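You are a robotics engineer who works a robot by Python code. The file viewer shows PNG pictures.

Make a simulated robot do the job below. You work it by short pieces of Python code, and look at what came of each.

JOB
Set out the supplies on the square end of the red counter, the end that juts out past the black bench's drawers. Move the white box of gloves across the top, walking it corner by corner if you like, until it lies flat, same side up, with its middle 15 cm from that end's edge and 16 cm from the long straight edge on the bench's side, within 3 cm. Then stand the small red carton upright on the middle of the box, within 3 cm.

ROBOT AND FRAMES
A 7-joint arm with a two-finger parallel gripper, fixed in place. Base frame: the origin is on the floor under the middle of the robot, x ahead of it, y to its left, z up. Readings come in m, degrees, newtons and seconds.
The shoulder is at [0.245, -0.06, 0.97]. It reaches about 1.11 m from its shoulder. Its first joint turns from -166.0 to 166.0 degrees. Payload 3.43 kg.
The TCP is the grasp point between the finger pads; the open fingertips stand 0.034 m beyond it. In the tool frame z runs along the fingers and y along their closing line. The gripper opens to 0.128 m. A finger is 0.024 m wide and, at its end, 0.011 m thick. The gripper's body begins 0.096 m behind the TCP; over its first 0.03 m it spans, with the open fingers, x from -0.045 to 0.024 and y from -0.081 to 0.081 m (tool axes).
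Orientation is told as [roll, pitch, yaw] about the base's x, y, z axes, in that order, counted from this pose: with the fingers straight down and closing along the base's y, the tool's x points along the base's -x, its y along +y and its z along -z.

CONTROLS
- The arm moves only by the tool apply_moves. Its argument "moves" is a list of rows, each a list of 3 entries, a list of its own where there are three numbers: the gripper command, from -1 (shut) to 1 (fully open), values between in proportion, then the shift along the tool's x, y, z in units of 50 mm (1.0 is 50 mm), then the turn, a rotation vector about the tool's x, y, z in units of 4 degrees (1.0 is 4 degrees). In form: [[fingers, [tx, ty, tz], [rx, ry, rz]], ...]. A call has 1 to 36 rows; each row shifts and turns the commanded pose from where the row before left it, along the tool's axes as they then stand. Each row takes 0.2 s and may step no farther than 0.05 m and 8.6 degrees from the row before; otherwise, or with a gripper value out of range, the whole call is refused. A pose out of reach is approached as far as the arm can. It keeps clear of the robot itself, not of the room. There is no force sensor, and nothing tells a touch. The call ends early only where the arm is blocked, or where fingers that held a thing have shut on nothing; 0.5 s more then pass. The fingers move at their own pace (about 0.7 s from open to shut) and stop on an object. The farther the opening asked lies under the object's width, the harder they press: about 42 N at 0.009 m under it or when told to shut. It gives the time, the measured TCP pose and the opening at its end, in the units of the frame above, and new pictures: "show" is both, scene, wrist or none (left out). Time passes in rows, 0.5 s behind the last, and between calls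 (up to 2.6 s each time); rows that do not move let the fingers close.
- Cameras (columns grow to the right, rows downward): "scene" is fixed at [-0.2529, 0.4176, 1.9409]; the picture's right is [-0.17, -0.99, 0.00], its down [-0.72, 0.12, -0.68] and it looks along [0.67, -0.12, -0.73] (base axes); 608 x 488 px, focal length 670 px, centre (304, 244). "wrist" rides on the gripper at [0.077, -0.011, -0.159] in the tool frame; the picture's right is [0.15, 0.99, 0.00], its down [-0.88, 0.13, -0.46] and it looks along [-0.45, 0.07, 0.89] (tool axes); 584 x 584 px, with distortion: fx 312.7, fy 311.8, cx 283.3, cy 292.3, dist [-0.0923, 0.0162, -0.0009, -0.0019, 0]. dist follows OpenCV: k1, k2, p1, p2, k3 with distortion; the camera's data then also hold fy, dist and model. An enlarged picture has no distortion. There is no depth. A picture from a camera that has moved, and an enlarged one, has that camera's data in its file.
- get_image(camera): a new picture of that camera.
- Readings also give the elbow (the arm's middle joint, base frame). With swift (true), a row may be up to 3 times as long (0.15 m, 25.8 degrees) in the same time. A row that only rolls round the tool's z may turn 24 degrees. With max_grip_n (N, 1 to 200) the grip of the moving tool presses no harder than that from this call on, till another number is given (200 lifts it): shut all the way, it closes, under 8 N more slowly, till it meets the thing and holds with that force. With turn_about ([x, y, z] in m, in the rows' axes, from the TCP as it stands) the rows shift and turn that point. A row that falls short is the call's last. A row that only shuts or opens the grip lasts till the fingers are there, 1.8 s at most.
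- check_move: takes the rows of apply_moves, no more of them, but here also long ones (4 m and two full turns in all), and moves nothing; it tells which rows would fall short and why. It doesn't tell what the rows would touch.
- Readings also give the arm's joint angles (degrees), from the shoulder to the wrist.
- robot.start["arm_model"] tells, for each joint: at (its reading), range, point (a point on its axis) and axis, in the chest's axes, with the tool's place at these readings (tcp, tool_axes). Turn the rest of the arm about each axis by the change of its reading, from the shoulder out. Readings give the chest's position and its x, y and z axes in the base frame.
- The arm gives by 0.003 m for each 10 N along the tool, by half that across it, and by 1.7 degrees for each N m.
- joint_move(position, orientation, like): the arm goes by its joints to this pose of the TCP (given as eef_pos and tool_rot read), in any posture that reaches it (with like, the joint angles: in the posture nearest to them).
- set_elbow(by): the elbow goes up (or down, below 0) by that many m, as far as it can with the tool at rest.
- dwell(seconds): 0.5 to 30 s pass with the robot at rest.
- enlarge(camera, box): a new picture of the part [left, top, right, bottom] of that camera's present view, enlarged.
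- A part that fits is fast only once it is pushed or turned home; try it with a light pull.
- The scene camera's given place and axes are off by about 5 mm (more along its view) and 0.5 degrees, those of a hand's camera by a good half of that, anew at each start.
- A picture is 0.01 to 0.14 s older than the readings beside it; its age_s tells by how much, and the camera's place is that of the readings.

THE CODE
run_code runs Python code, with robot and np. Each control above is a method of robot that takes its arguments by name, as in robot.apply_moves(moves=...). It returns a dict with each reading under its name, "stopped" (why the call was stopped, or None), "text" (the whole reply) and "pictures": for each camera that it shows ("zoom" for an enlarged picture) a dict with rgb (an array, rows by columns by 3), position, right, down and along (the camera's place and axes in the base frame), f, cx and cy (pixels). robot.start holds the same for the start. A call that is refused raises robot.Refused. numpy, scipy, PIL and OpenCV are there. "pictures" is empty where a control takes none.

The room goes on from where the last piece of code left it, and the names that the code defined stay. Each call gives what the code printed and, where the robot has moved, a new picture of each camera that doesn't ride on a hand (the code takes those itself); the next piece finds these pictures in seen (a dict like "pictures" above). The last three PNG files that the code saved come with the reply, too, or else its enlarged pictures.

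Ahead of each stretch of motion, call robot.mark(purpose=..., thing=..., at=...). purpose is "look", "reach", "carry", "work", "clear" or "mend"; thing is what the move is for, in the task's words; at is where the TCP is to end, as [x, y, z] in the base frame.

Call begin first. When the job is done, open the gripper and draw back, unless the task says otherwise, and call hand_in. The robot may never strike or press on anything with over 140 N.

Request:
begin()

```text
The code runs in /workdir/runs/start0.
clock: 0.0
eef_pos: [0.5553, -0.0507, 1.2585]
tool_rot: [0.0, 0.1, 0.0]
finger_gap: 0.1281
joint angles: [-0.8, -18.3, 1.2, 99.8, 2.5, 97.8, -0.6]
elbow: [0.1432, -0.0591, 1.4143]
chest position: [0.2586, 0.0002, 0.9658]
chest axes: [[0.9999, 0.0004, -0.0136], [-0.0004, 1.0, 0.0], [0.0136, 0.0, 0.9999]]
at 0 s; pictures: scene
```

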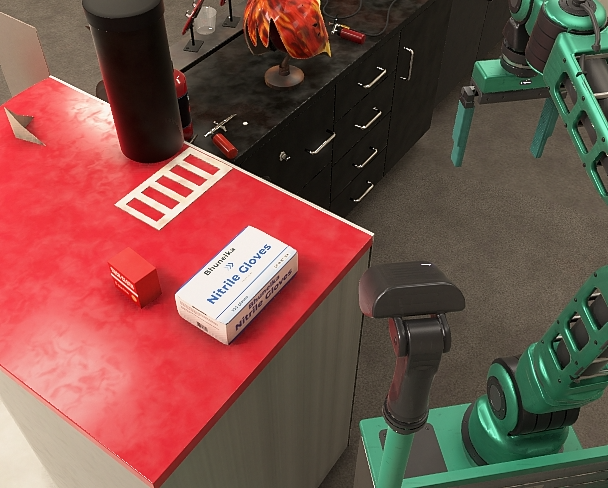

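```python
print(robot.start.keys())
print(robot.start['text'])
print(robot.start['arm_model'])
from PIL import Image
import cv2
s=robot.get_image(camera='scene'); w=robot.get_image(camera='wrist')
for p in (s,w):
    for k,v in p['pictures'].items():
        print(k,{a:b for a,b in v.items() if a!='rgb'})
Image.fromarray(w['pictures']['wrist']['rgb']).save('w0.png')
Image.fromarray(s['pictures']['scene']['rgb']).resize((1216,976),Image.LANCZOS).save('s0.png')
z=robot.enlarge(camera='scene',box=[90,200,320,370])
print({a:b for a,b in z['pictures']['zoom'].items() if a!='rgb'}, z['pictures']['zoom']['rgb'].shape)
Image.fromarray(z['pictures']['zoom']['rgb']).save('z0.png')
```

```text
dict_keys(['stopped', 'text', 'clock', 'eef_pos', 'tool_rot', 'finger_gap', 'joint angles', 'elbow', 'chest position', 'chest axes', 'pictures', 'arm_model'])
clock: 0.0
eef_pos: [0.5553, -0.0507, 1.2585]
tool_rot: [0.0, 0.1, 0.0]
finger_gap: 0.1281
joint angles: [-0.8, -18.3, 1.2, 99.8, 2.5, 97.8, -0.6]
elbow: [0.1432, -0.0591, 1.4143]
chest position: [0.2586, 0.0002, 0.9658]
chest axes: [[0.9999, 0.0004, -0.0136], [-0.0004, 1.0, 0.0], [0.0136, 0.0, 0.9999]]
{'at': [-0.81, -18.29, 1.18, 99.8, 2.54, 97.76, -0.6], 'range': [[-164.0, 164.0], [-84.0, 118.0], [-147.0, 147.0], [2.0, 147.0], [-84.0, 84.0], [-115.0, 115.0], [-172.0, 172.0]], 'point': [[-0.0112, -0.06, -0.1465], [-0.0133, -0.06, 0.0035], [-0.0579, -0.0606, 0.1327], [-0.1231, -0.0606, 0.4478], [0.1839, -0.0496, 0.5398], [0.269, -0.0505, 0.5537], [0.2708, -0.0505, 0.4837]], 'axis': [[0.0136, 0.0, -0.9999], [-0.0141, 0.9999, -0.0002], [-0.3267, -0.0044, 0.9451], [-0.0336, 0.9994, -0.0069], [0.1611, -0.0014, -0.9869], [0.0101, 0.9999, 0.0002], [0.0264, -0.0001, -0.9997]], 'slides': [False, False, False, False, False, False, False], 'tcp':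 [0.2756, -0.0505, 0.3028], 'tool_axes': [[-0.9997, -0.0004, -0.0264], [-0.0004, 1.0, -0.0001], [0.0264, -0.0001, -0.9997]]}
scene {'position': array([-0.2529,  0.4176,  1.9409]), 'right': array([-0.1711, -0.9853,  0.    ]), 'down': array([-0.7191,  0.1249, -0.6836]), 'along': array([ 0.6735, -0.1169, -0.7299]), 'f': 670.4, 'cx': 304.0, 'cy': 244.0, 'age_s': 0.119}
wrist {'position': array([ 0.4791, -0.06  ,  1.4148]), 'right': array([-1.471e-01,  9.891e-01, -2.000e-04]), 'down': array([0.8811, 0.1312, 0.4544]), 'along': array([ 0.4495,  0.0667, -0.8908]), 'f': 312.7, 'cx': 283.3, 'cy': 292.3, 'fy': 311.8, 'dist': array([-0.0923,  0.0162, -0.0009, -0.0019,  0.    ]), 'model': 'radial', 'age_s': 0.057}
{'position': array([-0.2529,  0.4176,  1.9409]), 'right': array([-0.1711, -0.9853,  0.    ]), 'down': array([-0.7191,  0.1249, -0.6836]), 'along': array([ 0.6735, -0.1169, -0.7299]), 'f': 1772.1, 'cx': 565.7, 'cy': 135.6, 'age_s': 0.119} (488, 608, 3)
at 0 s; pictures: w0.png, s0.png, z0.png
```

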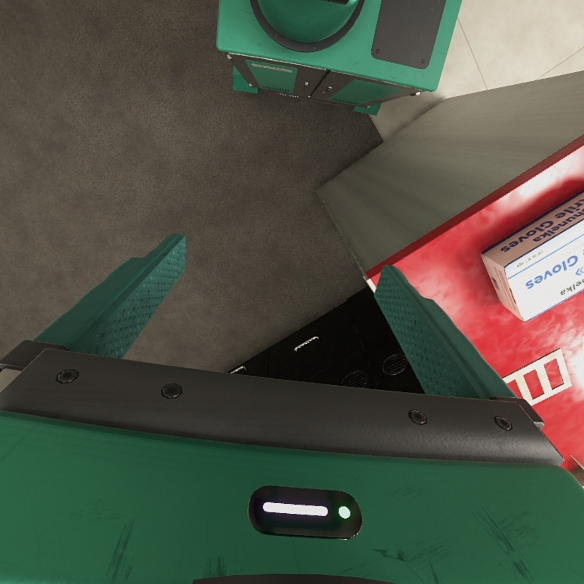

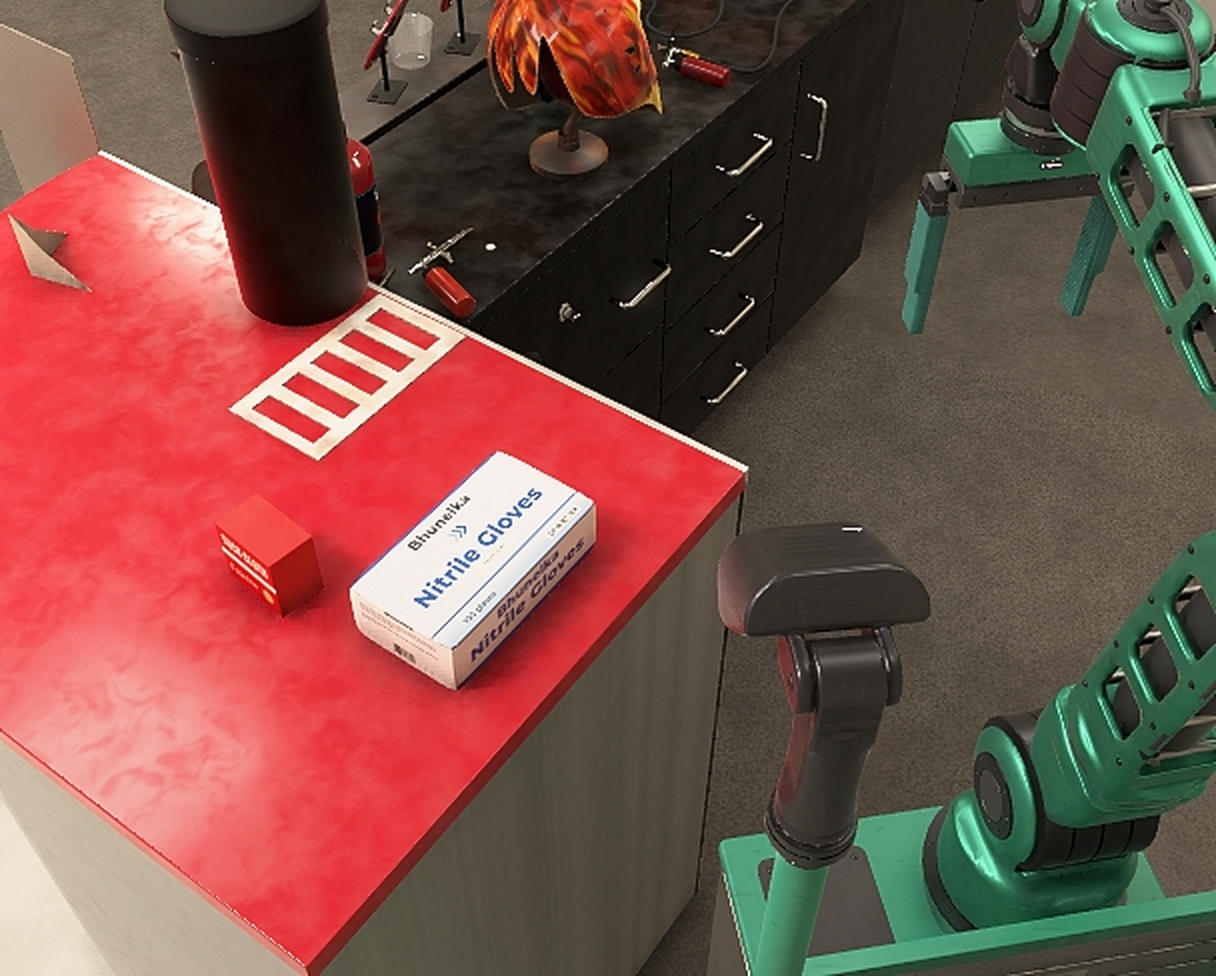

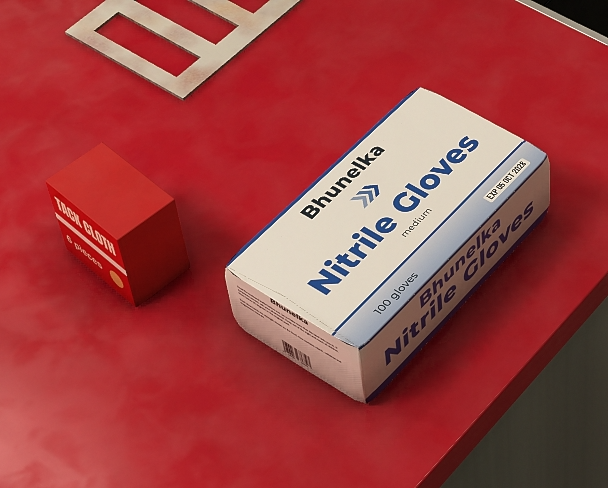

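```python
def ray(p,uv):
    u,v=uv
    if 'dist' in p:
        K=np.array([[p['f'],0,p['cx']],[0,p['fy'],p['cy']],[0,0,1]])
        x,y=cv2.undistortPointsIter(np.array([[[u,v]]],float),K,np.array(p['dist']),None,None,(3,100,1e-9))[0,0]
    else:
        x=(u-p['cx'])/p['f']; y=(v-p['cy'])/p.get('fy',p['f'])
    d=np.array(p['right'])*x+np.array(p['down'])*y+np.array(p['along'])
    return np.array(p['position']),d/np.linalg.norm(d)
def onz(p,uv,z):
    o,d=ray(p,uv); return o+d*(z-o[2])/d[2]
def tri(*obs):
    A=np.zeros((3,3));b=np.zeros(3)
    rs=[ray(*o) for o in obs]
    for o,d in rs:
        M=np.eye(3)-np.outer(d,d);A+=M;b+=M@o
    X=np.linalg.solve(A,b)
    return X,[np.linalg.norm(np.cross(X-o,d)) for o,d in rs]
def proj(p,X):
    X=np.array(X)-p['position']
    x,y,zz=X@p['right'],X@p['down'],X@p['along']
    x/=zz;y/=zz
    if 'dist' in p:
        k1,k2,p1,p2,k3=p['dist'];r2=x*x+y*y;c=1+k1*r2+k2*r2**2+k3*r2**3
        x,y=x*c+2*p1*x*y+p2*(r2+2*x*x),y*c+p1*(r2+2*y*y)+2*p2*x*y
    return np.array([p['cx']+p['f']*x,p['cy']+p.get('fy',p['f'])*y])
def zoom(cam,box,name,sc=2):
    p=robot.enlarge(camera=cam,box=box)['pictures']['zoom']
    im=Image.fromarray(p['rgb']); im.resize((im.width*sc,im.height*sc),Image.LANCZOS).save(name)
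    return p
S0=s['pictures']['scene'];W0=w['pictures']['wrist']
zb=zoom('scene',[160,215,320,350],'a.png')
zw=zoom('wrist',[440,170,584,340],'b.png')
zc=zoom('wrist',[320,220,440,340],'c.png')
```

```text
at 0 s; pictures: a.png, b.png, c.png
```

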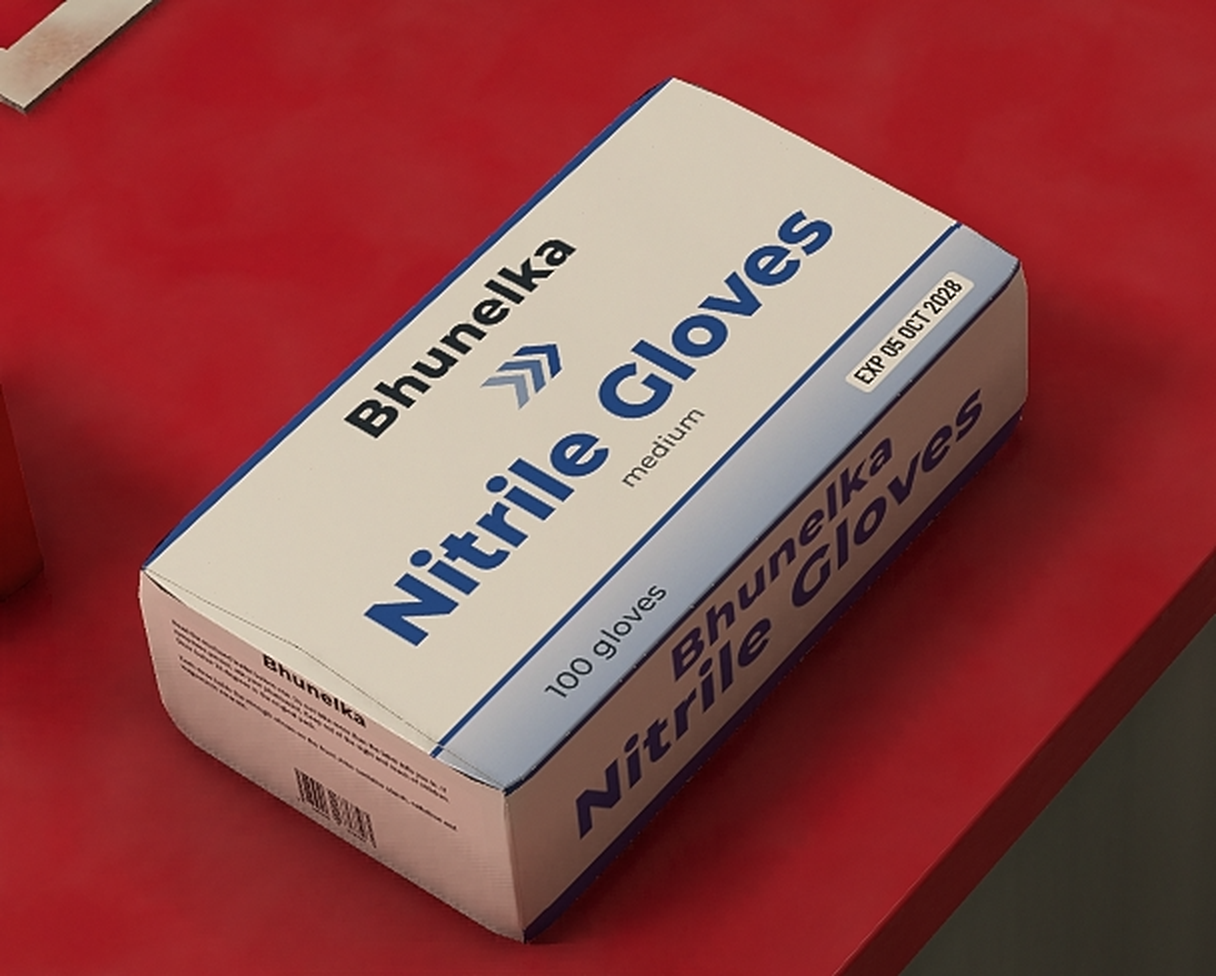

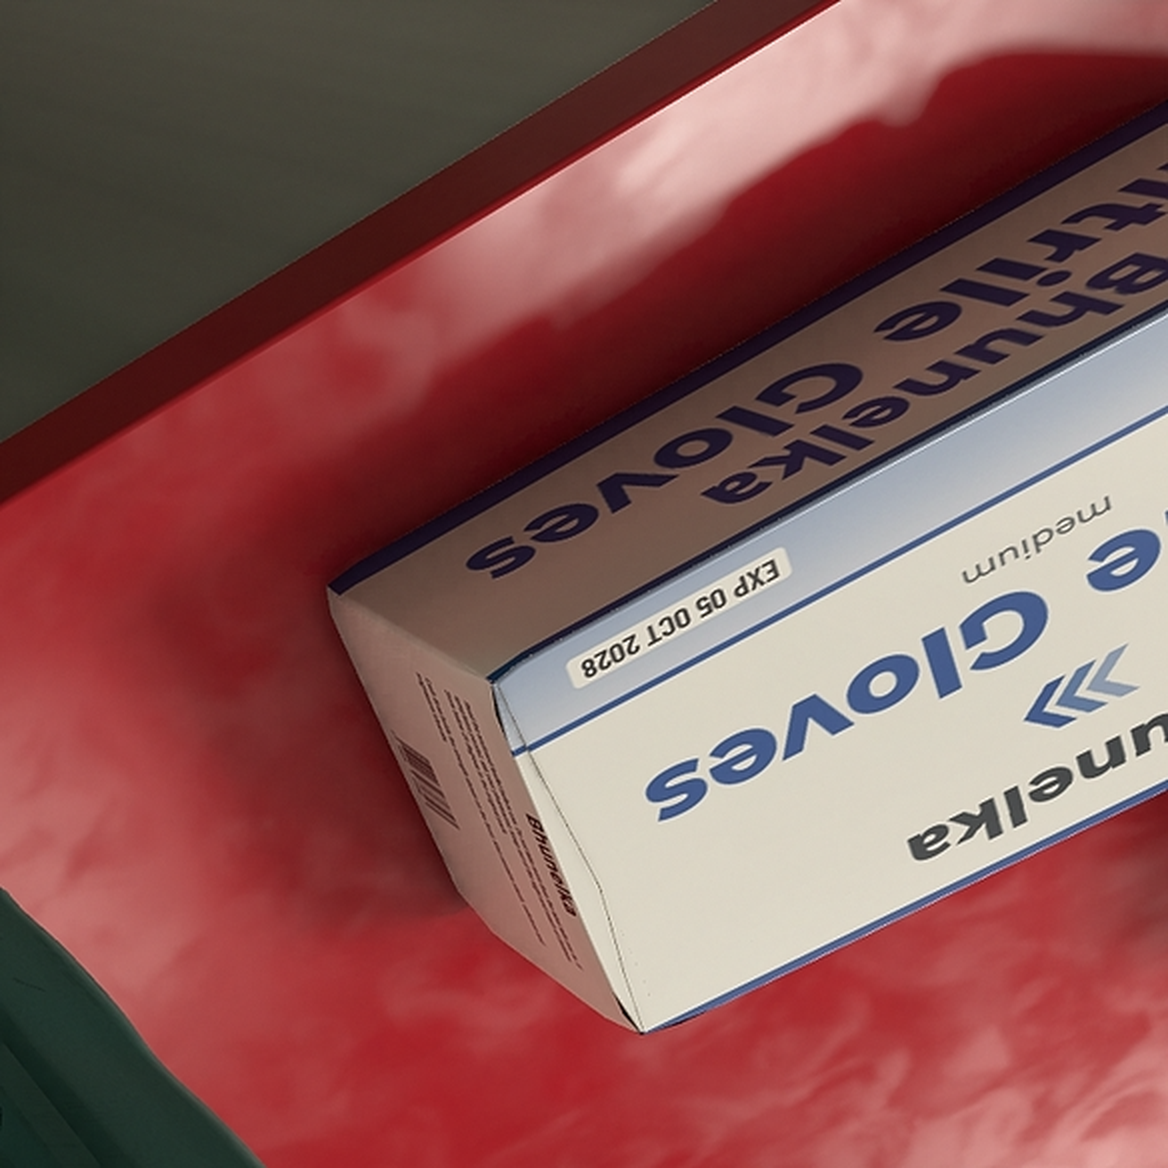

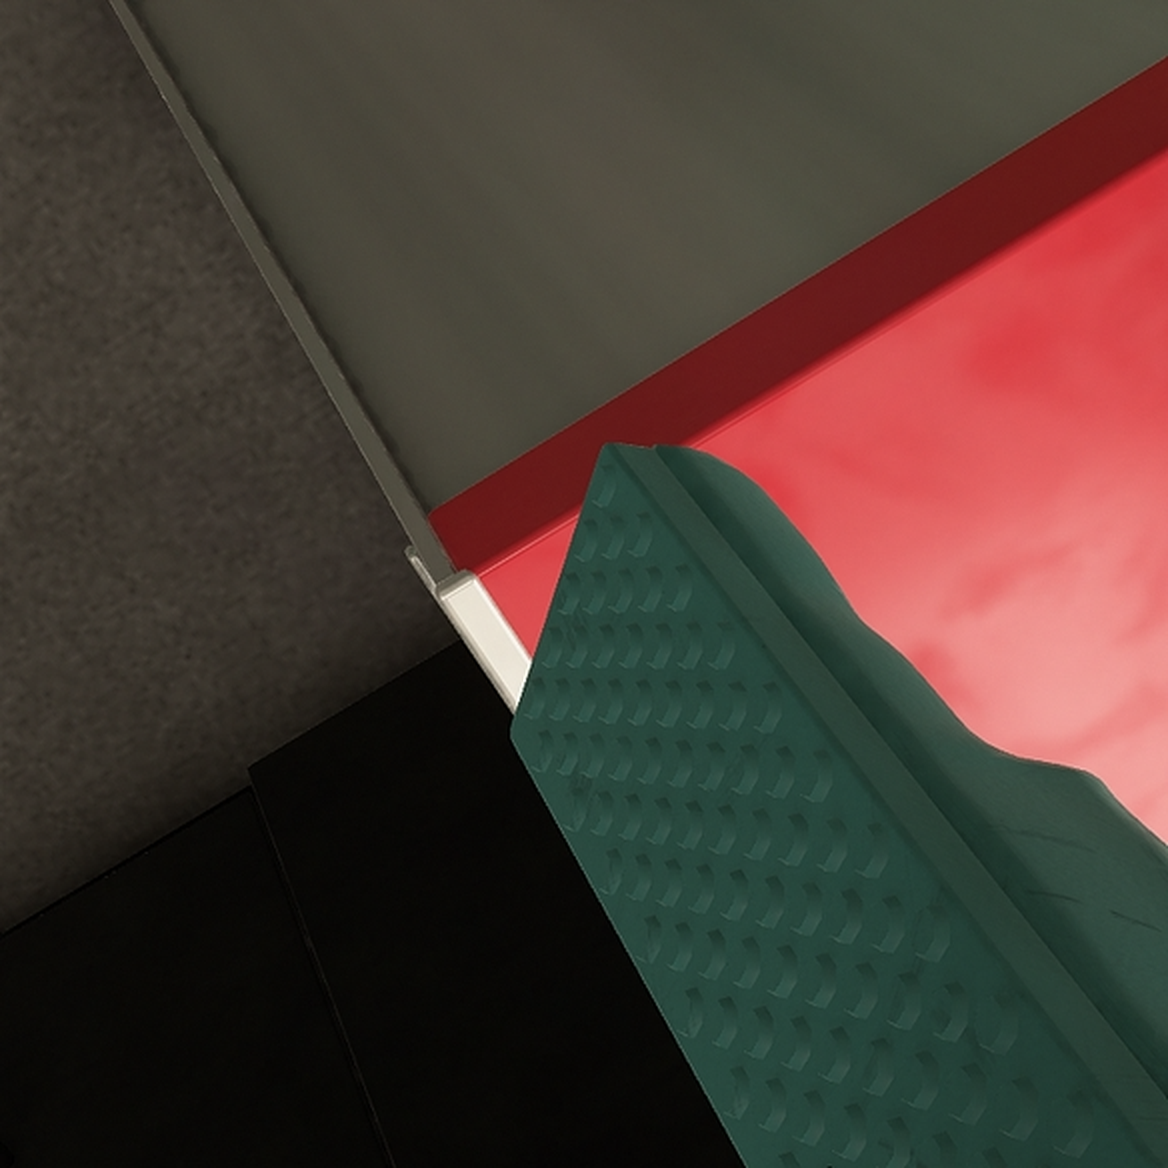

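```python
zk=zoom('scene',[320,190,420,270],'a.png')
zr=zoom('scene',[85,235,185,315],'b.png')
zn=zoom('scene',[100,408,200,488],'c.png')
def h(u,v): return ((u+.5)/2-.5,(v+.5)/2-.5)
for n,a,b in [('topcorner',(1019,260),(495,681)),('line',(960,226),(514,753)),('far',(672,78),(643,1031)),('bot',(1025,412),(330,587)),('label',(848,380),(791,574)),('m',(627,486),(1109,497)),('chev',(557,345),(1026,722))]:
    print(n,tri((zb,h(*a)),(zw,h(*b))))
```

```text
topcorner (array([0.59443164, 0.28540985, 1.00860145]), [np.float64(0.0019160018931580981), np.float64(0.0019160018931580916)])
line (array([0.61039659, 0.29868686, 1.0077382 ]), [np.float64(0.002326391467623281), np.float64(0.0023263914676232766)])
far (array([0.67660906, 0.36674299, 1.00845342]), [np.float64(0.0017968421161571226), np.float64(0.001796842116157028)])
bot (array([0.59432282, 0.2842493 , 0.94734827]), [np.float64(0.0017247878481007311), np.float64(0.001724787848100648)])
label (array([0.56045474, 0.33559238, 1.00983987]), [np.float64(0.0024736525811324852), np.float64(0.0024736525811324783)])
m (array([0.53490063, 0.39473817, 1.00922308]), [np.float64(0.0018902379556774952), np.float64(0.001890237955677444)])
chev (array([0.58519368, 0.40745495, 1.00990009]), [np.float64(0.0025487853647519257), np.float64(0.002548785364751833)])
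at 0 s; pictures: a.png, b.png, c.png
```

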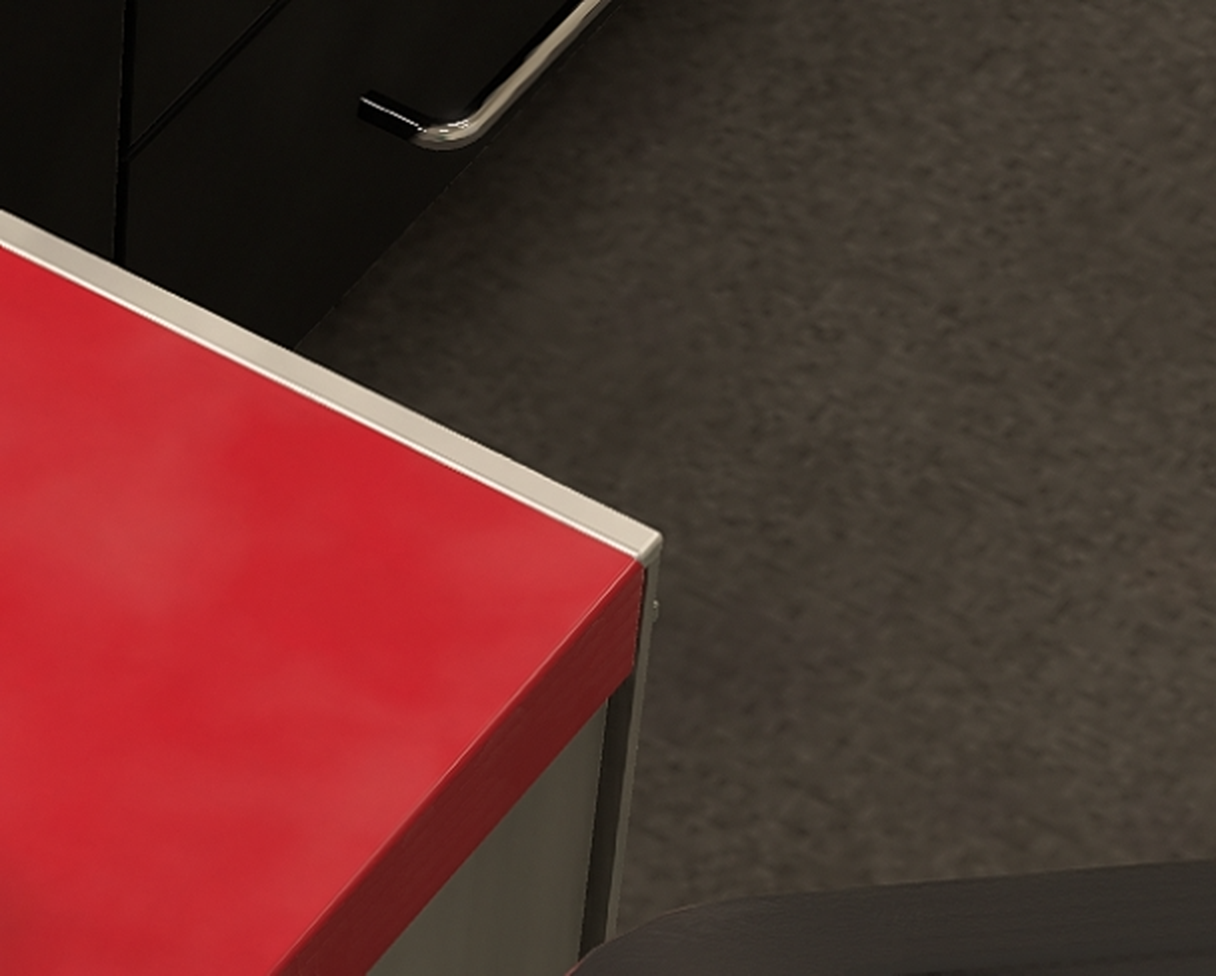

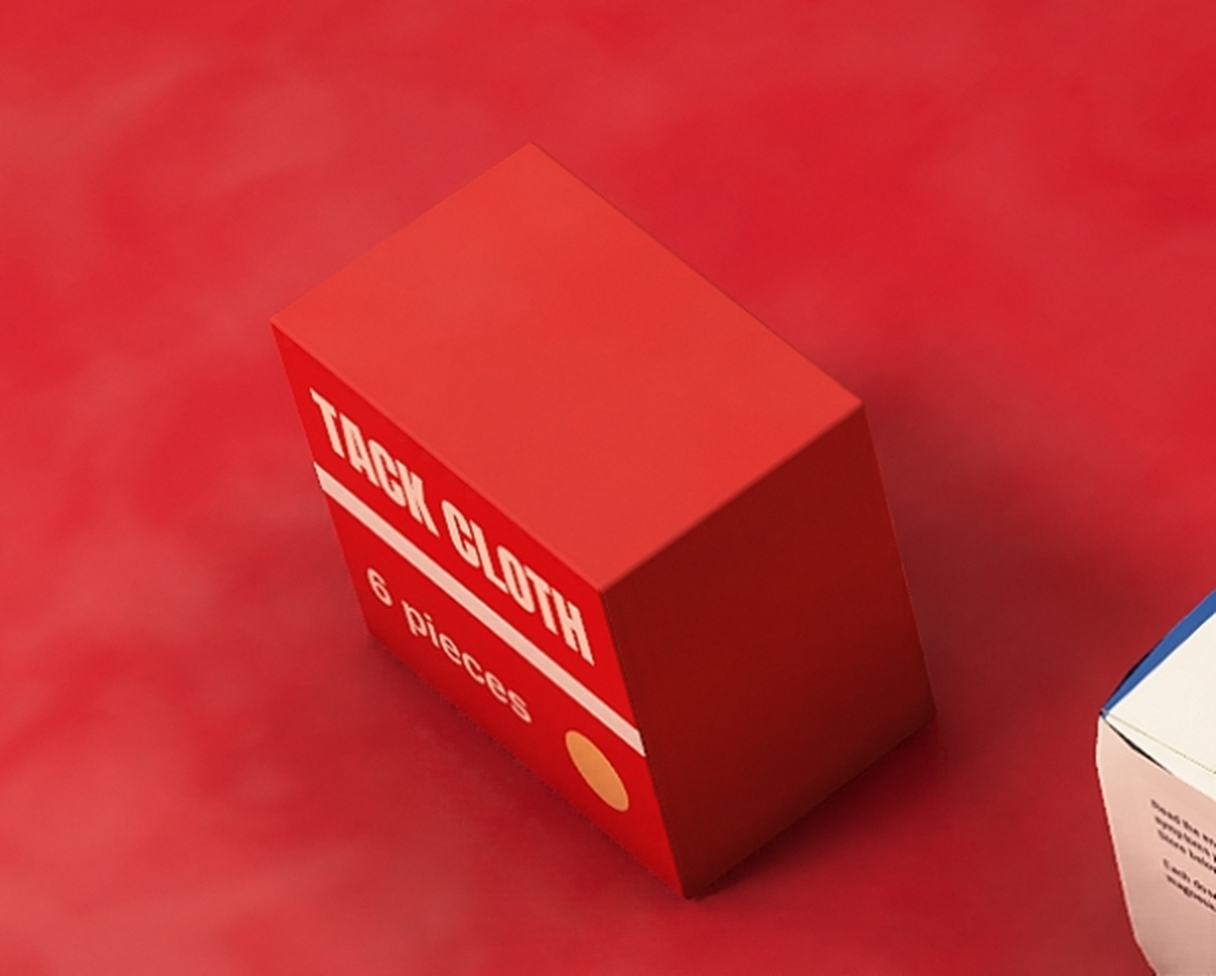

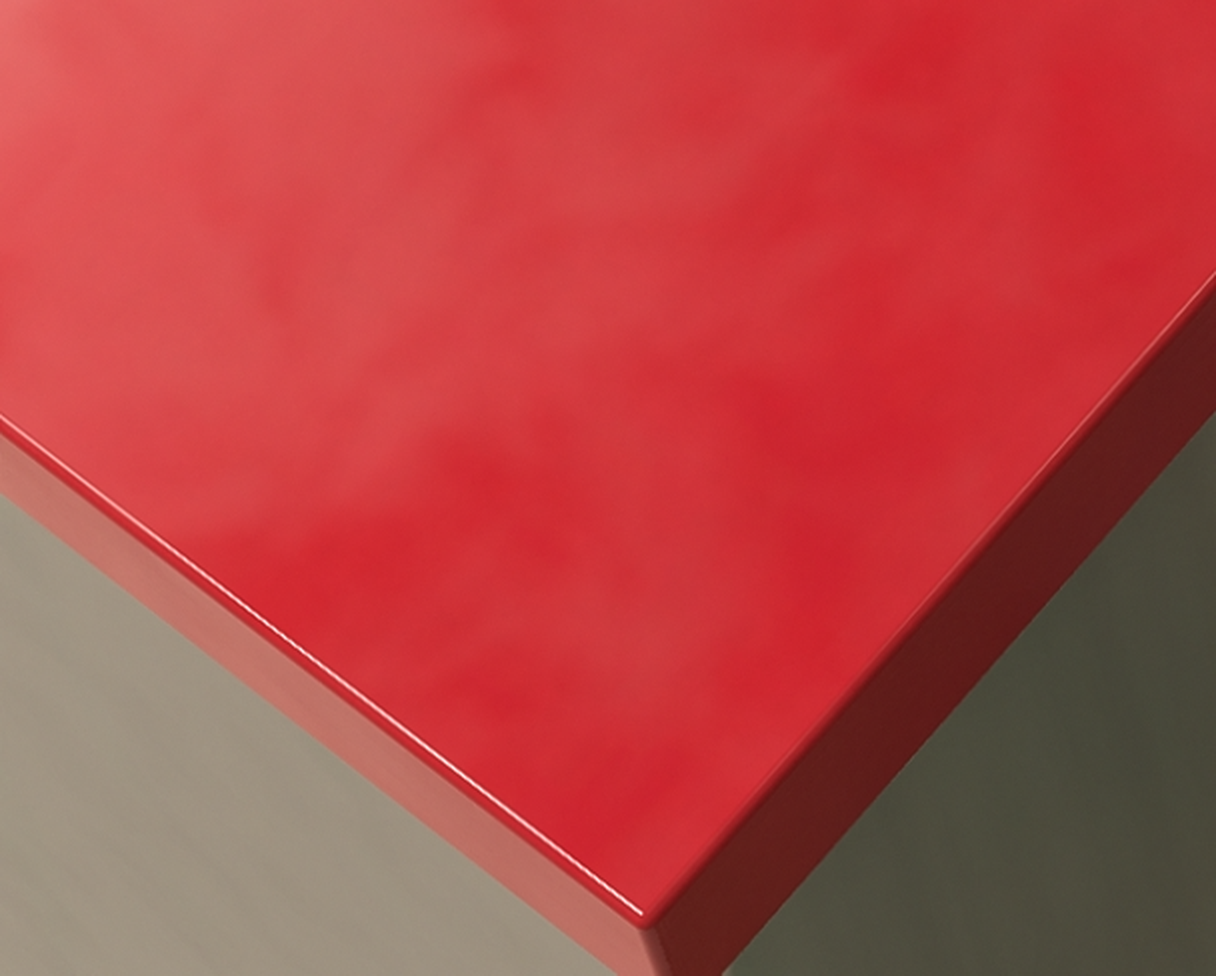

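```python
np.set_printoptions(precision=4,suppress=True)
print('corner red',tri((zk,h(641,563)),(zc,h(477,573))))
print('corner white',tri((zk,h(661,536)),(zc,h(440,594))))
ZT=0.946
C=onz(zk,h(641,563),ZT); N=onz(zn,h(648,922),ZT); F=onz(S0,(49.5,77.5),ZT); F2=onz(zk,h(0,248),ZT)
print(C,N,F,F2)
e1=(N-C)/np.linalg.norm(N-C); e2=(F-C)/np.linalg.norm(F-C)
print(e1,e2,e1@e2,np.linalg.norm(N-C),(F2-C)/np.linalg.norm(F2-C), np.degrees(np.arctan2(e1[1],e1[0])),np.degrees(np.arctan2(e2[1],e2[0])))
B=np.array([onz(zb,h(*q),1.0085) for q in [(1019,260),(672,78),(143,568),(508,792)]])
print(B,[np.linalg.norm(B[i]-B[(i+1)%4]) for i in range(4)])
Bc=B.mean(0);print(Bc,(Bc-C)@e1,(Bc-C)@e2)
d=B[3]+B[2]-B[0]-B[1];print(np.degrees(np.arctan2(d[1],d[0])))
print('box bottom near',onz(zb,h(526,941),ZT))
# carton
b=onz(zr,h(686,899),ZT);b2=onz(zr,h(936,714),ZT);b3=onz(zr,h(368,636),ZT);print(b,b2,b3)
for zt in (1.0,1.005,1.01,1.015):
    T=np.array([onz(zr,h(*q),zt) for q in [(603,591),(863,403),(532,142),(271,320)]]);print(zt,T,[np.linalg.norm(T[i]-T[(i+1)%4]) for i in range(4)])
for q in [(115,205),(159,229.5),(232,167),(187,147)]:
    P=onz(S0,q,ZT);print('ladder',P,(P-C)@e1,(P-C)@e2)
```

```text
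corner red (array([0.6693, 0.1146, 0.9413]), [np.float64(0.0018596133155995992), np.float64(0.0018596133155995575)])
corner white (array([0.6746, 0.1096, 0.9411]), [np.float64(0.0014919089569158726), np.float64(0.0014919089569156627)])
[0.6628 0.1154 0.946 ] [0.2119 0.5701 0.946 ] [1.376  0.8192 0.946 ] [0.7566 0.2078 0.946 ]
[-0.7042  0.71    0.    ] [0.7117 0.7025 0.    ] -0.0023925342448616336 0.6404144940096926 [0.7121 0.702  0.    ] 134.7618343921945 44.624752146841686
[[0.5922 0.2847 1.0085]
 [0.6742 0.3663 1.0085]
 [0.5275 0.5144 1.0085]
 [0.4442 0.432  1.0085]] [np.float64(0.11560565404368262), np.float64(0.208445901498472), np.float64(0.11715049171146276), np.float64(0.2088362563156027)]
[0.5595 0.3993 1.0085] 0.27439054161448995 0.12597518445544997
134.9256167528033
box bottom near [0.445  0.4328 0.946 ]
[0.554  0.5853 0.946 ] [0.5842 0.5465 0.946 ] [0.6154 0.6343 0.946 ]
1.0 [[0.5711 0.588  1.    ]
 [0.6022 0.5488 1.    ]
 [0.6663 0.599  1.    ]
 [0.635  0.6385 1.    ]] [np.float64(0.05006125298624417), np.float64(0.08136637431023423), np.float64(0.050374034959022845), np.float64(0.08144908056323856)]
1.005 [[0.5667 0.5871 1.005 ]
 [0.5977 0.5481 1.005 ]
 [0.6614 0.598  1.005 ]
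 [0.6303 0.6373 1.005 ]] [np.float64(0.04979522443386756), np.float64(0.08093398843335976), np.float64(0.0501063442641614), np.float64(0.0810162551802902)]
1.01 [[0.5624 0.5862 1.01  ]
 [0.5931 0.5474 1.01  ]
 [0.6565 0.5971 1.01  ]
 [0.6256 0.6362 1.01  ]] [np.float64(0.04952919588149094), np.float64(0.08050160255648542), np.float64(0.04983865356930015), np.float64(0.08058342979734169)]
1.015 [[0.558  0.5853 1.015 ]
 [0.5886 0.5467 1.015 ]
 [0.6516 0.5961 1.015 ]
 [0.6209 0.635  1.015 ]] [np.float64(0.049263167329114094), np.float64(0.08006921667961096), np.float64(0.049570962874438476), np.float64(0.08015060441439334)]
ladder [0.8479 0.639  0.946 ] 0.24153128376963373 0.49958806992052307
ladder [0.7572 0.5477 0.946 ] 0.2404911892070914 0.37090459420922767
ladder [0.93   0.3788 0.946 ] -0.0011102166989471357 0.3752030011924761
ladder [1.0202 0.4759 0.946 ] 0.004379388620865558 0.5076202137523687
at 0 s; pictures: none, as the robot has not moved
```

```python
from scipy.spatial.transform import Rotation as Rot, Slerp
R0=np.diag([-1.,1,-1])
def Rof(rpy): return Rot.from_euler('xyz',rpy,degrees=True).as_matrix()@R0
def gcmd(gap): return float(np.clip(-1+2*gap/0.128,-1,1))
def bez(P,n=400):
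    P=[np.array(p,float) for p in P]; t=np.linspace(0,1,n)[:,None]
    Q=[np.repeat(p[None],n,0) for p in P]
    while len(Q)>1: Q=[(1-t)*a+t*b for a,b in zip(Q[:-1],Q[1:])]
    return Q[0]
def plan(st,curve,rpy,g0,g1,vmax=0.045,ramp=2,rspan=(0,1),gspan=(0,1),nmin=2):
    L=np.r_[0,np.cumsum(np.linalg.norm(np.diff(curve,axis=0),axis=1))]
    Ra=Rof(st['tool_rot']);Rb=Rof(rpy)
    sl=Slerp([0,1],Rot.from_matrix([Ra,Rb]))
    ang=np.degrees(Rot.from_matrix(Ra.T@Rb).magnitude())
    n=nmin
    while True:
        k=np.arange(n);wv=np.minimum(1,np.minimum((k+1)/(ramp+1),(n-k)/(ramp+1)));wv=wv/wv.sum()
        if wv.max()*L[-1]<=vmax and wv.max()*ang/(rspan[1]-rspan[0])<=8: break
        n+=1
    rows=[];p=np.array(st['eef_pos'],float);R=Ra
    for f in np.minimum(np.cumsum(wv),1):
        q=np.array([np.interp(f*L[-1],L,curve[:,i]) for i in range(3)])
        Rn=sl(np.clip((f-rspan[0])/(rspan[1]-rspan[0]),0,1)).as_matrix()
        g=g0+(g1-g0)*np.clip((f-gspan[0])/(gspan[1]-gspan[0]),0,1)
        rows.append([float(g),(R.T@(q-p)/0.05).tolist(),(np.degrees(Rot.from_matrix(R.T@Rn).as_rotvec())/4).tolist()])
        p,R=q,Rn
    return rows
st=robot.start
Z=np.array([0,0,1.])
def at(P,z): P=np.array(P,float).copy();P[2]=z;return P
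pre=Bc+e1*0.139-e2*0.009
hov=at(pre,1.085)
p0=np.array(st['eef_pos'])
G=gcmd(0.068)
rows=plan(st,bez([p0,at(pre,1.23)+np.array([0.04,-0.05,0]),hov]),[0,0,-45.2],1,G,rspan=(0,.9),gspan=(.2,.8))
print(hov,len(rows))
print(robot.check_move(moves=rows+[[G,[0,0,1.8],[0,0,0]],[G,[-2.7,0.55,0],[0,0,0]]])['text'])
```

```text
[0.4552 0.4917 1.085 ] 16
every row is in reach
at 0 s; pictures: scene
```

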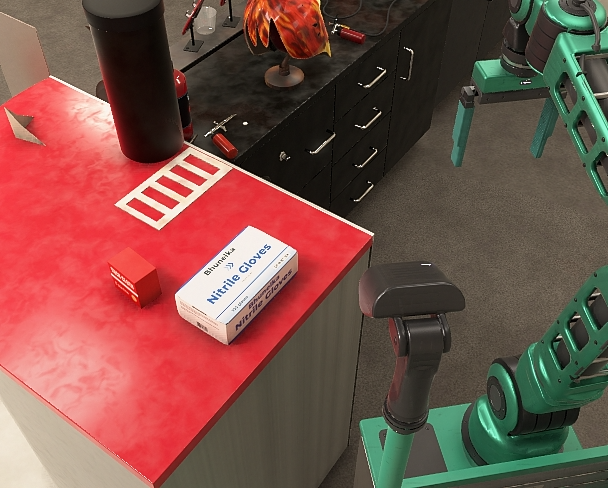

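```python
robot.mark(purpose='reach',thing='white box of gloves',at=at(pre,0.995).tolist())
st=robot.apply_moves(moves=rows,show='wrist');print(st['text'])
W1=robot.get_image(camera='wrist')['pictures']['wrist']
Image.fromarray(W1['rgb']).resize((1168,1168),Image.LANCZOS).save('a.png')
```

```text
clock: 4.3
eef_pos: [0.4566, 0.4927, 1.0857]
tool_rot: [0.0, 0.0, -45.1]
finger_gap: 0.0689
joint angles: [-57.8, 21.5, 26.5, 81.1, 44.0, 75.3, 84.7]
elbow: [0.3342, 0.1186, 1.3815]
joints allow a turn about the tool's z of: [110.0, -340.0]
chest position: [0.2584, 0.0002, 0.9658]
chest axes: [[0.9999, 0.0003, -0.0136], [-0.0003, 1.0, 0.0], [0.0136, 0.0, 0.9999]]
at 4 s; pictures: scene, a.png
```

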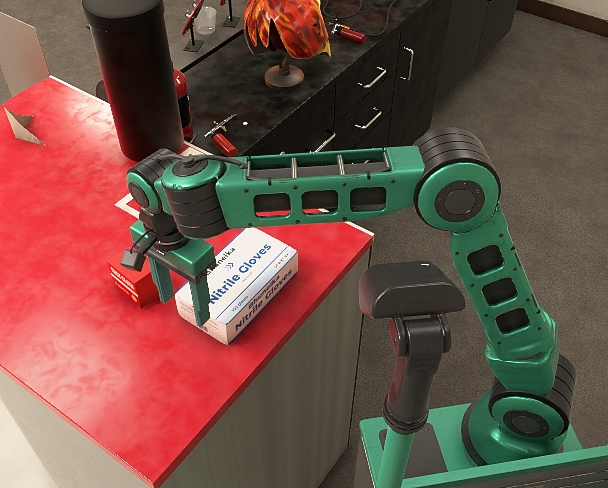

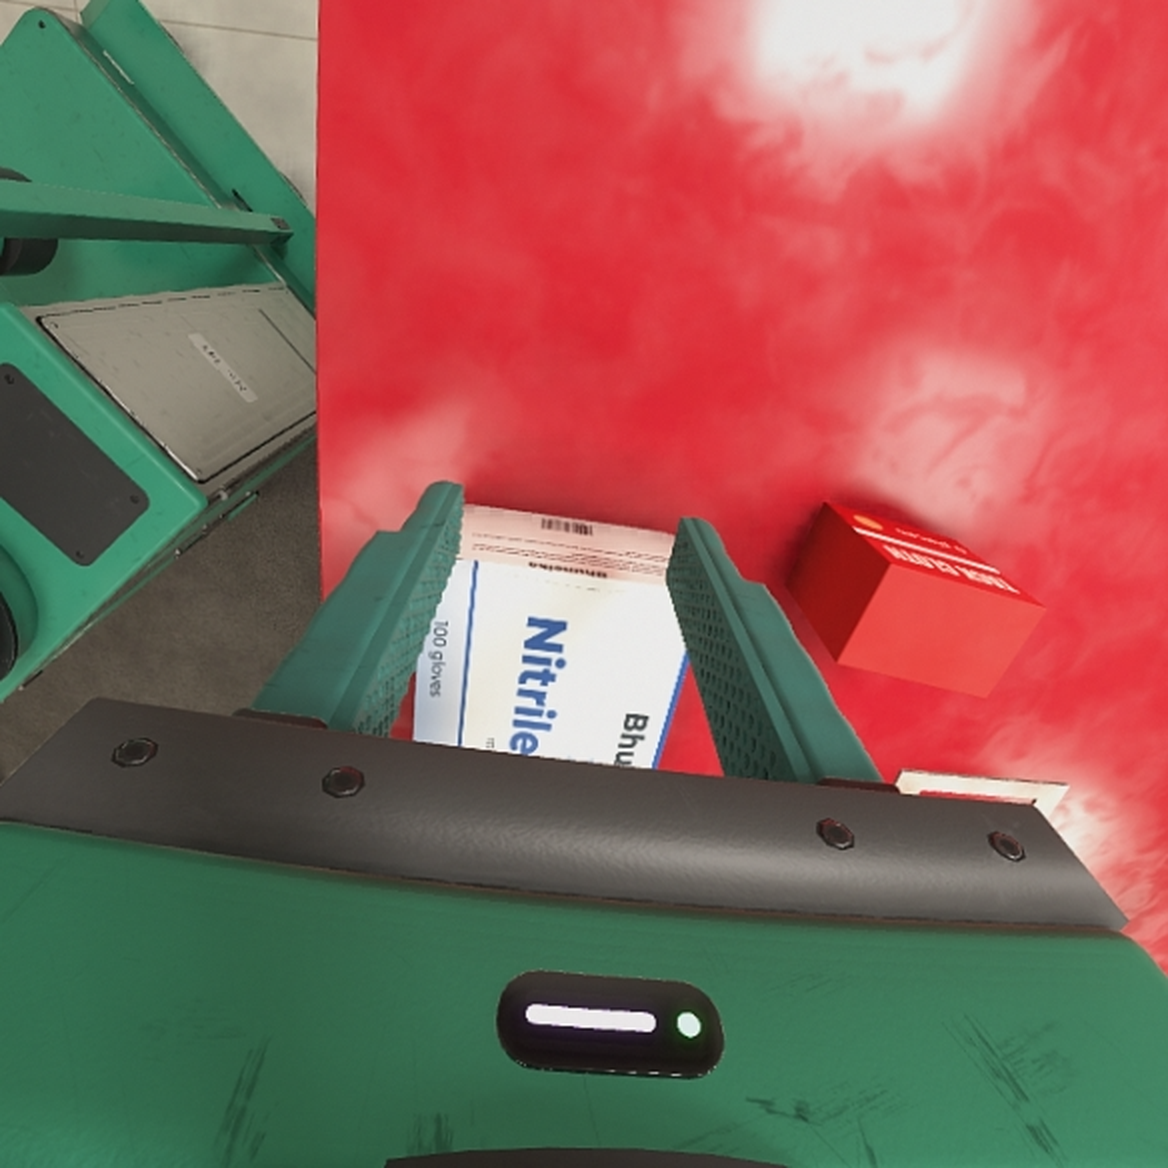

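```python
w1b=zoom('wrist',[200,235,360,395],'a.png')
w1c=zoom('wrist',[380,235,545,400],'b.png')
for v in (10,150,290):
    P=onz(W1,h(*{10:(319,20),150:(316,300),290:(322,580)}[v]),ZT);print((P-C)@e1,(P-C)@e2)
```

```text
0.5682301652389412 -0.002508478206220298
0.4633457929295386 -0.002546292945217901
0.3221086002667907 -0.0016555787226785795
at 4 s; pictures: a.png, b.png
```

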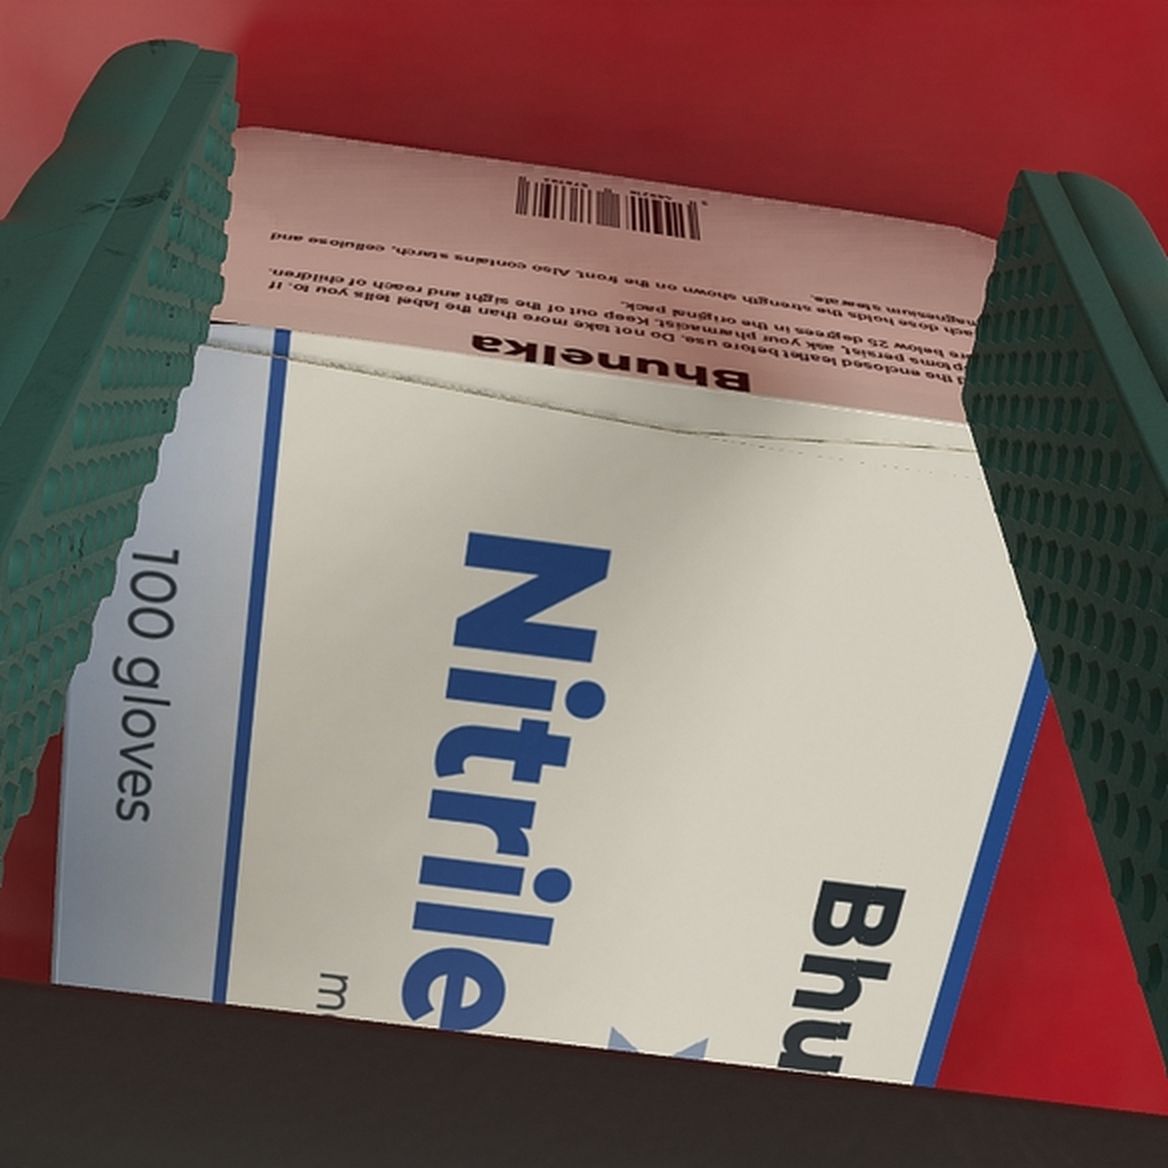

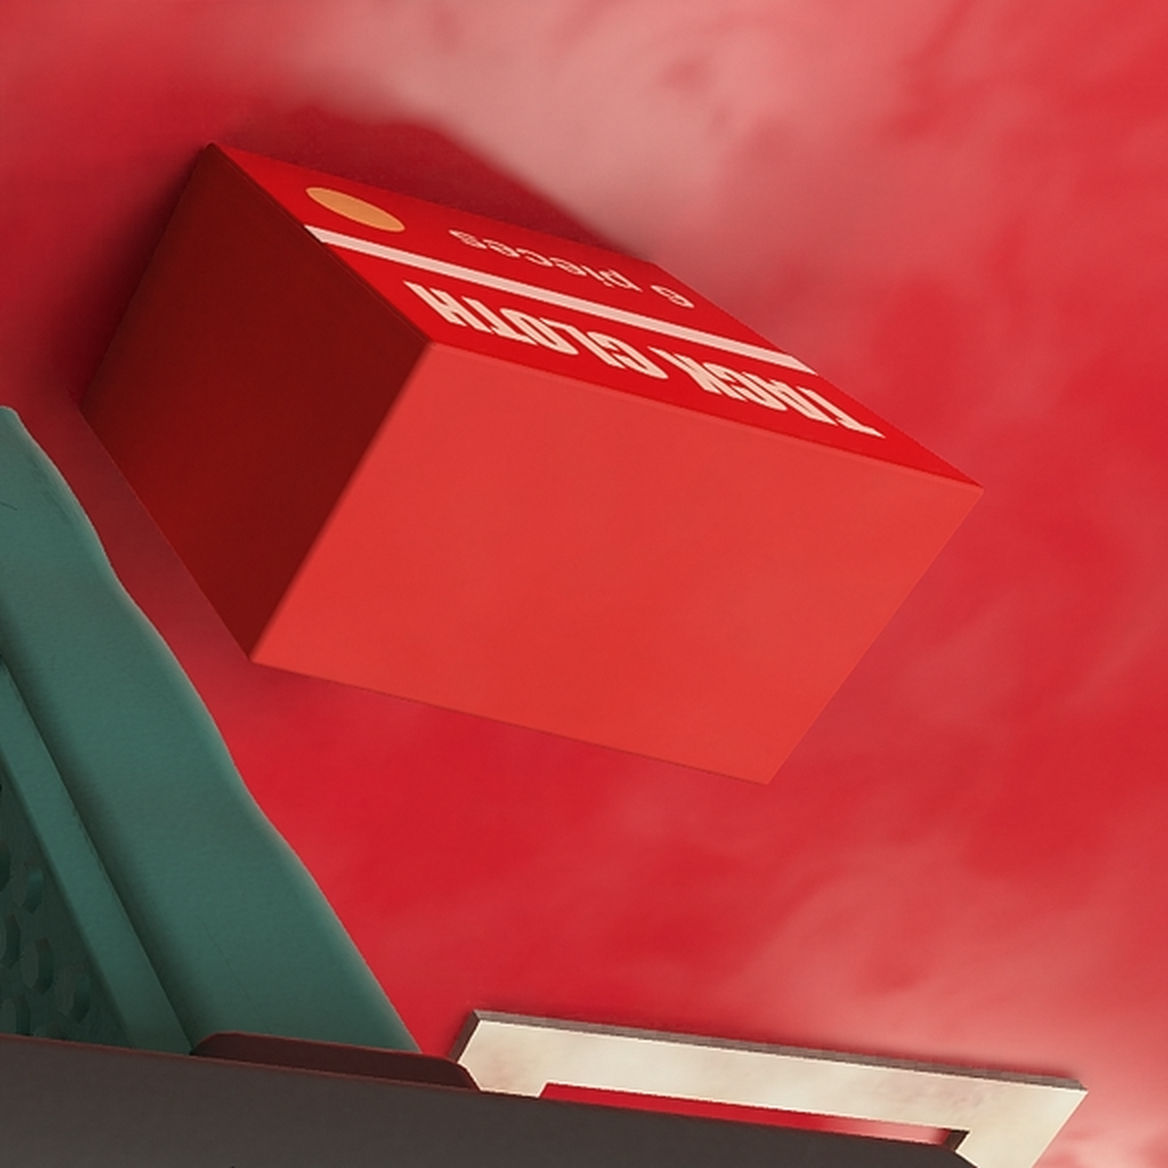

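```python
def ce(P): return np.array([(P-C)@e1,(P-C)@e2,P[2]])
print('m ww',tri((w1b,h(320,974)),(zw,h(1109,497))))
print('m sw',tri((w1b,h(320,974)),(zb,h(627,486))))
print('chev ww',tri((w1b,h(611,1027)),(zw,h(1128,646))),tri((w1b,h(708,1039)),(zw,h(1139,692))))
print('chev sw',tri((w1b,h(611,1027)),(zb,h(518,410))),tri((w1b,h(708,1039)),(zb,h(481,386))))
for n,a,b in [('N',(466,532),(418,646)),('line',(283,330),(433,755))]:
    X,r=tri((w1b,h(*a)),(zb,h(*b)));print(n,X,r,ce(X))
K=[]
for n,a,b in [('t1',(431,343),(603,591)),('t2',(250,660),(863,403)),('t3',(768,784),(532,142)),('t4',(984,489),(271,320)),('b1',(211,143),(686,899)),('b2',(80,408),(936,714)),('b4',(655,263),(368,636))]:
    X,r=tri((w1c,h(*a)),(zr,h(*b)));print(n,X,np.round(r,4));K.append(X)
K=np.array(K)
for q in [(250,128),(600,175),(950,228)]: print('bottom edge',ce(onz(w1b,h(*q),ZT)))
for q in [(52,975),(935,1085),(1050,695),(600,372)]: print('top edge',ce(onz(w1b,h(*q),1.008)))
print(ce(np.array(st['eef_pos'])))
```

```text
m ww (array([0.5339, 0.3892, 1.0149]), [np.float64(0.001738143747343032), np.float64(0.0017381437473431753)])
m sw (array([0.527 , 0.3935, 1.0193]), [np.float64(0.0022066674948940496), np.float64(0.0022066674948938597)])
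chev ww (array([0.5643, 0.4143, 1.0148]), [np.float64(0.0017843831133655104), np.float64(0.0017843831133656461)]) (array([0.5739, 0.4235, 1.0147]), [np.float64(0.0018824107265733973), np.float64(0.0018824107265731722)])
chev sw (array([0.5562, 0.418 , 1.0194]), [np.float64(0.0021333785608252985), np.float64(0.0021333785608252044)]) (array([0.5659, 0.4266, 1.019 ]), [np.float64(0.0019440786609562354), np.float64(0.0019440786609563122)])
N [0.4888 0.448  1.0152] [np.float64(0.002411910427255681), np.float64(0.002411910427255665)] [0.3587 0.1098 1.0152]
line [0.457  0.4469 1.0129] [np.float64(0.002386817918017707), np.float64(0.0023868179180177185)] [0.3804 0.0864 1.0129]
t1 [0.5818 0.589  0.9874] [0.0013 0.0013]
t2 [0.5646 0.5422 1.0445] [0.0022 0.0022]
t3 [0.6256 0.5887 1.0425] [0.0022 0.0022]
t4 [0.6316 0.6367 1.0067] [0.0022 0.0022]
b1 [0.5631 0.5853 0.9348] [0.0019 0.0019]
b2 [0.5849 0.5445 0.9471] [0.0024 0.0024]
b4 [0.6461 0.6421 0.911 ] [0.0001 0.0001]
bottom edge [0.3761 0.0731 0.946 ]
bottom edge [0.3764 0.1226 0.946 ]
bottom edge [0.3759 0.1733 0.946 ]
top edge [0.2749 0.0632 1.008 ]
top edge [0.2734 0.1855 1.008 ]
top edge [0.3392 0.1858 1.008 ]
top edge [0.3755 0.1229 1.008 ]
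[0.4131 0.1183 1.0857]
at 4 s; pictures: none, as the robot has not moved
```

```python
from scipy.optimize import least_squares
def adj(p,x):
    q=dict(p);M=np.array([p['right'],p['down'],p['along']]).T
    q['position']=np.array(p['position'])+M@x[:3]
    M2=M@Rot.from_rotvec(x[3:6]).as_matrix()
    q['right'],q['down'],q['along']=M2.T
    return q
obs={'topcorner':[('s',zb,(1019,260)),('w',zw,(495,681))],'line':[('s',zb,(960,226)),('w',zw,(514,753))],'far':[('s',zb,(672,78)),('w',zw,(643,1031))],
'bot':[('s',zb,(1025,412)),('w',zw,(330,587))],
'm':[('s',zb,(627,486)),('w',zw,(1109,497)),('w',w1b,(320,974))],'chev':[('s',zb,(557,345)),('w',zw,(1026,722))],
'c1':[('w',w1b,(611,1027)),('w',zw,(1128,646)),('s',zb,(518,410))],'c2':[('w',w1b,(708,1039)),('w',zw,(1139,692)),('s',zb,(481,386))],
'N':[('w',w1b,(466,532)),('s',zb,(418,646))],'line2':[('w',w1b,(283,330)),('s',zb,(433,755))],
'C':[('s',zk,(641,563)),('w',zc,(477,573))],'Cw':[('s',zk,(661,536)),('w',zc,(440,594))],
'lad':[('w',w1c,(480,1021)),('s',zb,(23,108))]}
for n,a,b in [('t1',(431,343),(603,591)),('t2',(250,660),(863,403)),('t3',(768,784),(532,142)),('t4',(984,489),(271,320)),('b1',(211,143),(686,899)),('b2',(80,408),(936,714))]:
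    obs[n]=[('w',w1c,a),('s',zr,b)]
def BA(obs,extra=None):
    names=list(obs)
    X0=np.array([tri(*[(p,h(*uv)) for c,p,uv in obs[n]])[0] for n in names])
    def res(x):
        r=list(x[:6]/np.array([.004,.004,.008,.007,.007,.007]))+list(x[6:12]/np.array([.0025,.0025,.004,.004,.004,.004]))
        P=dict(zip(names,x[12:].reshape(-1,3)))
        for n in names:
            for c,p,uv in obs[n]:
                o,d=ray(adj(p,x[:6] if c=='s' else x[6:12]),h(*uv))
                r+=list(np.cross(P[n]-o,d)/0.001)
        r+=list((P['t1']-P['b1'])[:2]/.0005)+list((P['t2']-P['b2'])[:2]/.0005)
        r+=[(P[k][2]-P['t1'][2])/.0005 for k in('t2','t3','t4')]+[(P[k][2]-P['C'][2])/.001 for k in('b1','b2')]
        r+=[(P['bot'][2]-0.001-P['C'][2])/.002,(P['lad'][2]-0.003-P['C'][2])/.002]
        if extra: r+=extra(P,x)
        return np.array(r)
    so=least_squares(res,np.r_[np.zeros(12),X0.ravel()],x_scale=0.001)
    return so,dict(zip(names,so.x[12:].reshape(-1,3)))
so,P=BA(obs);print(so.cost,so.x[:12])
for n in P: print(n,P[n],ce(P[n]))
```

```text
3.0682608298706437 [-0.0003 -0.0017 -0.0008  0.0016  0.0009 -0.0022  0.0015 -0.0014 -0.0003
  0.      0.0018 -0.0032]
topcorner [0.5916 0.2839 1.0143] [0.1698 0.0677 1.0143]
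line [0.6074 0.2972 1.0134] [0.1681 0.0883 1.0134]
far [0.673  0.3651 1.0139] [0.1702 0.1827 1.0139]
bot [0.5916 0.2828 0.9532] [0.169  0.067  0.9532]
m [0.5323 0.3923 1.0146] [0.2885 0.1016 1.0146]
chev [0.5824 0.4055 1.0149] [0.2626 0.1466 1.0149]
c1 [0.5624 0.4172 1.0145] [0.285  0.1406 1.0145]
c2 [0.5719 0.4261 1.0146] [0.2846 0.1536 1.0146]
N [0.4914 0.4481 1.0137] [0.357  0.1118 1.0137]
line2 [0.4588 0.4473 1.0126] [0.3793 0.0879 1.0126]
C [0.6643 0.1143 0.9509] [-0.0018  0.0004  0.9509]
Cw [0.6699 0.1094 0.9502] [-0.0093  0.0009  0.9502]
lad [0.7522 0.5457 0.9537] [0.2427 0.3659 0.9537]
t1 [0.5538 0.5832 1.0244] [0.409  0.2511 1.0244]
t2 [0.584  0.5448 1.0244] [0.3605 0.2456 1.0244]
t3 [0.6464 0.5937 1.0244] [0.3512 0.3244 1.0244]
t4 [0.6159 0.6321 1.0244] [0.4    0.3296 1.0244]
b1 [0.5538 0.5833 0.951 ] [0.4091 0.2511 0.951 ]
b2 [0.5839 0.5449 0.9508] [0.3605 0.2456 0.9508]
at 4 s; pictures: none, as the robot has not moved
```

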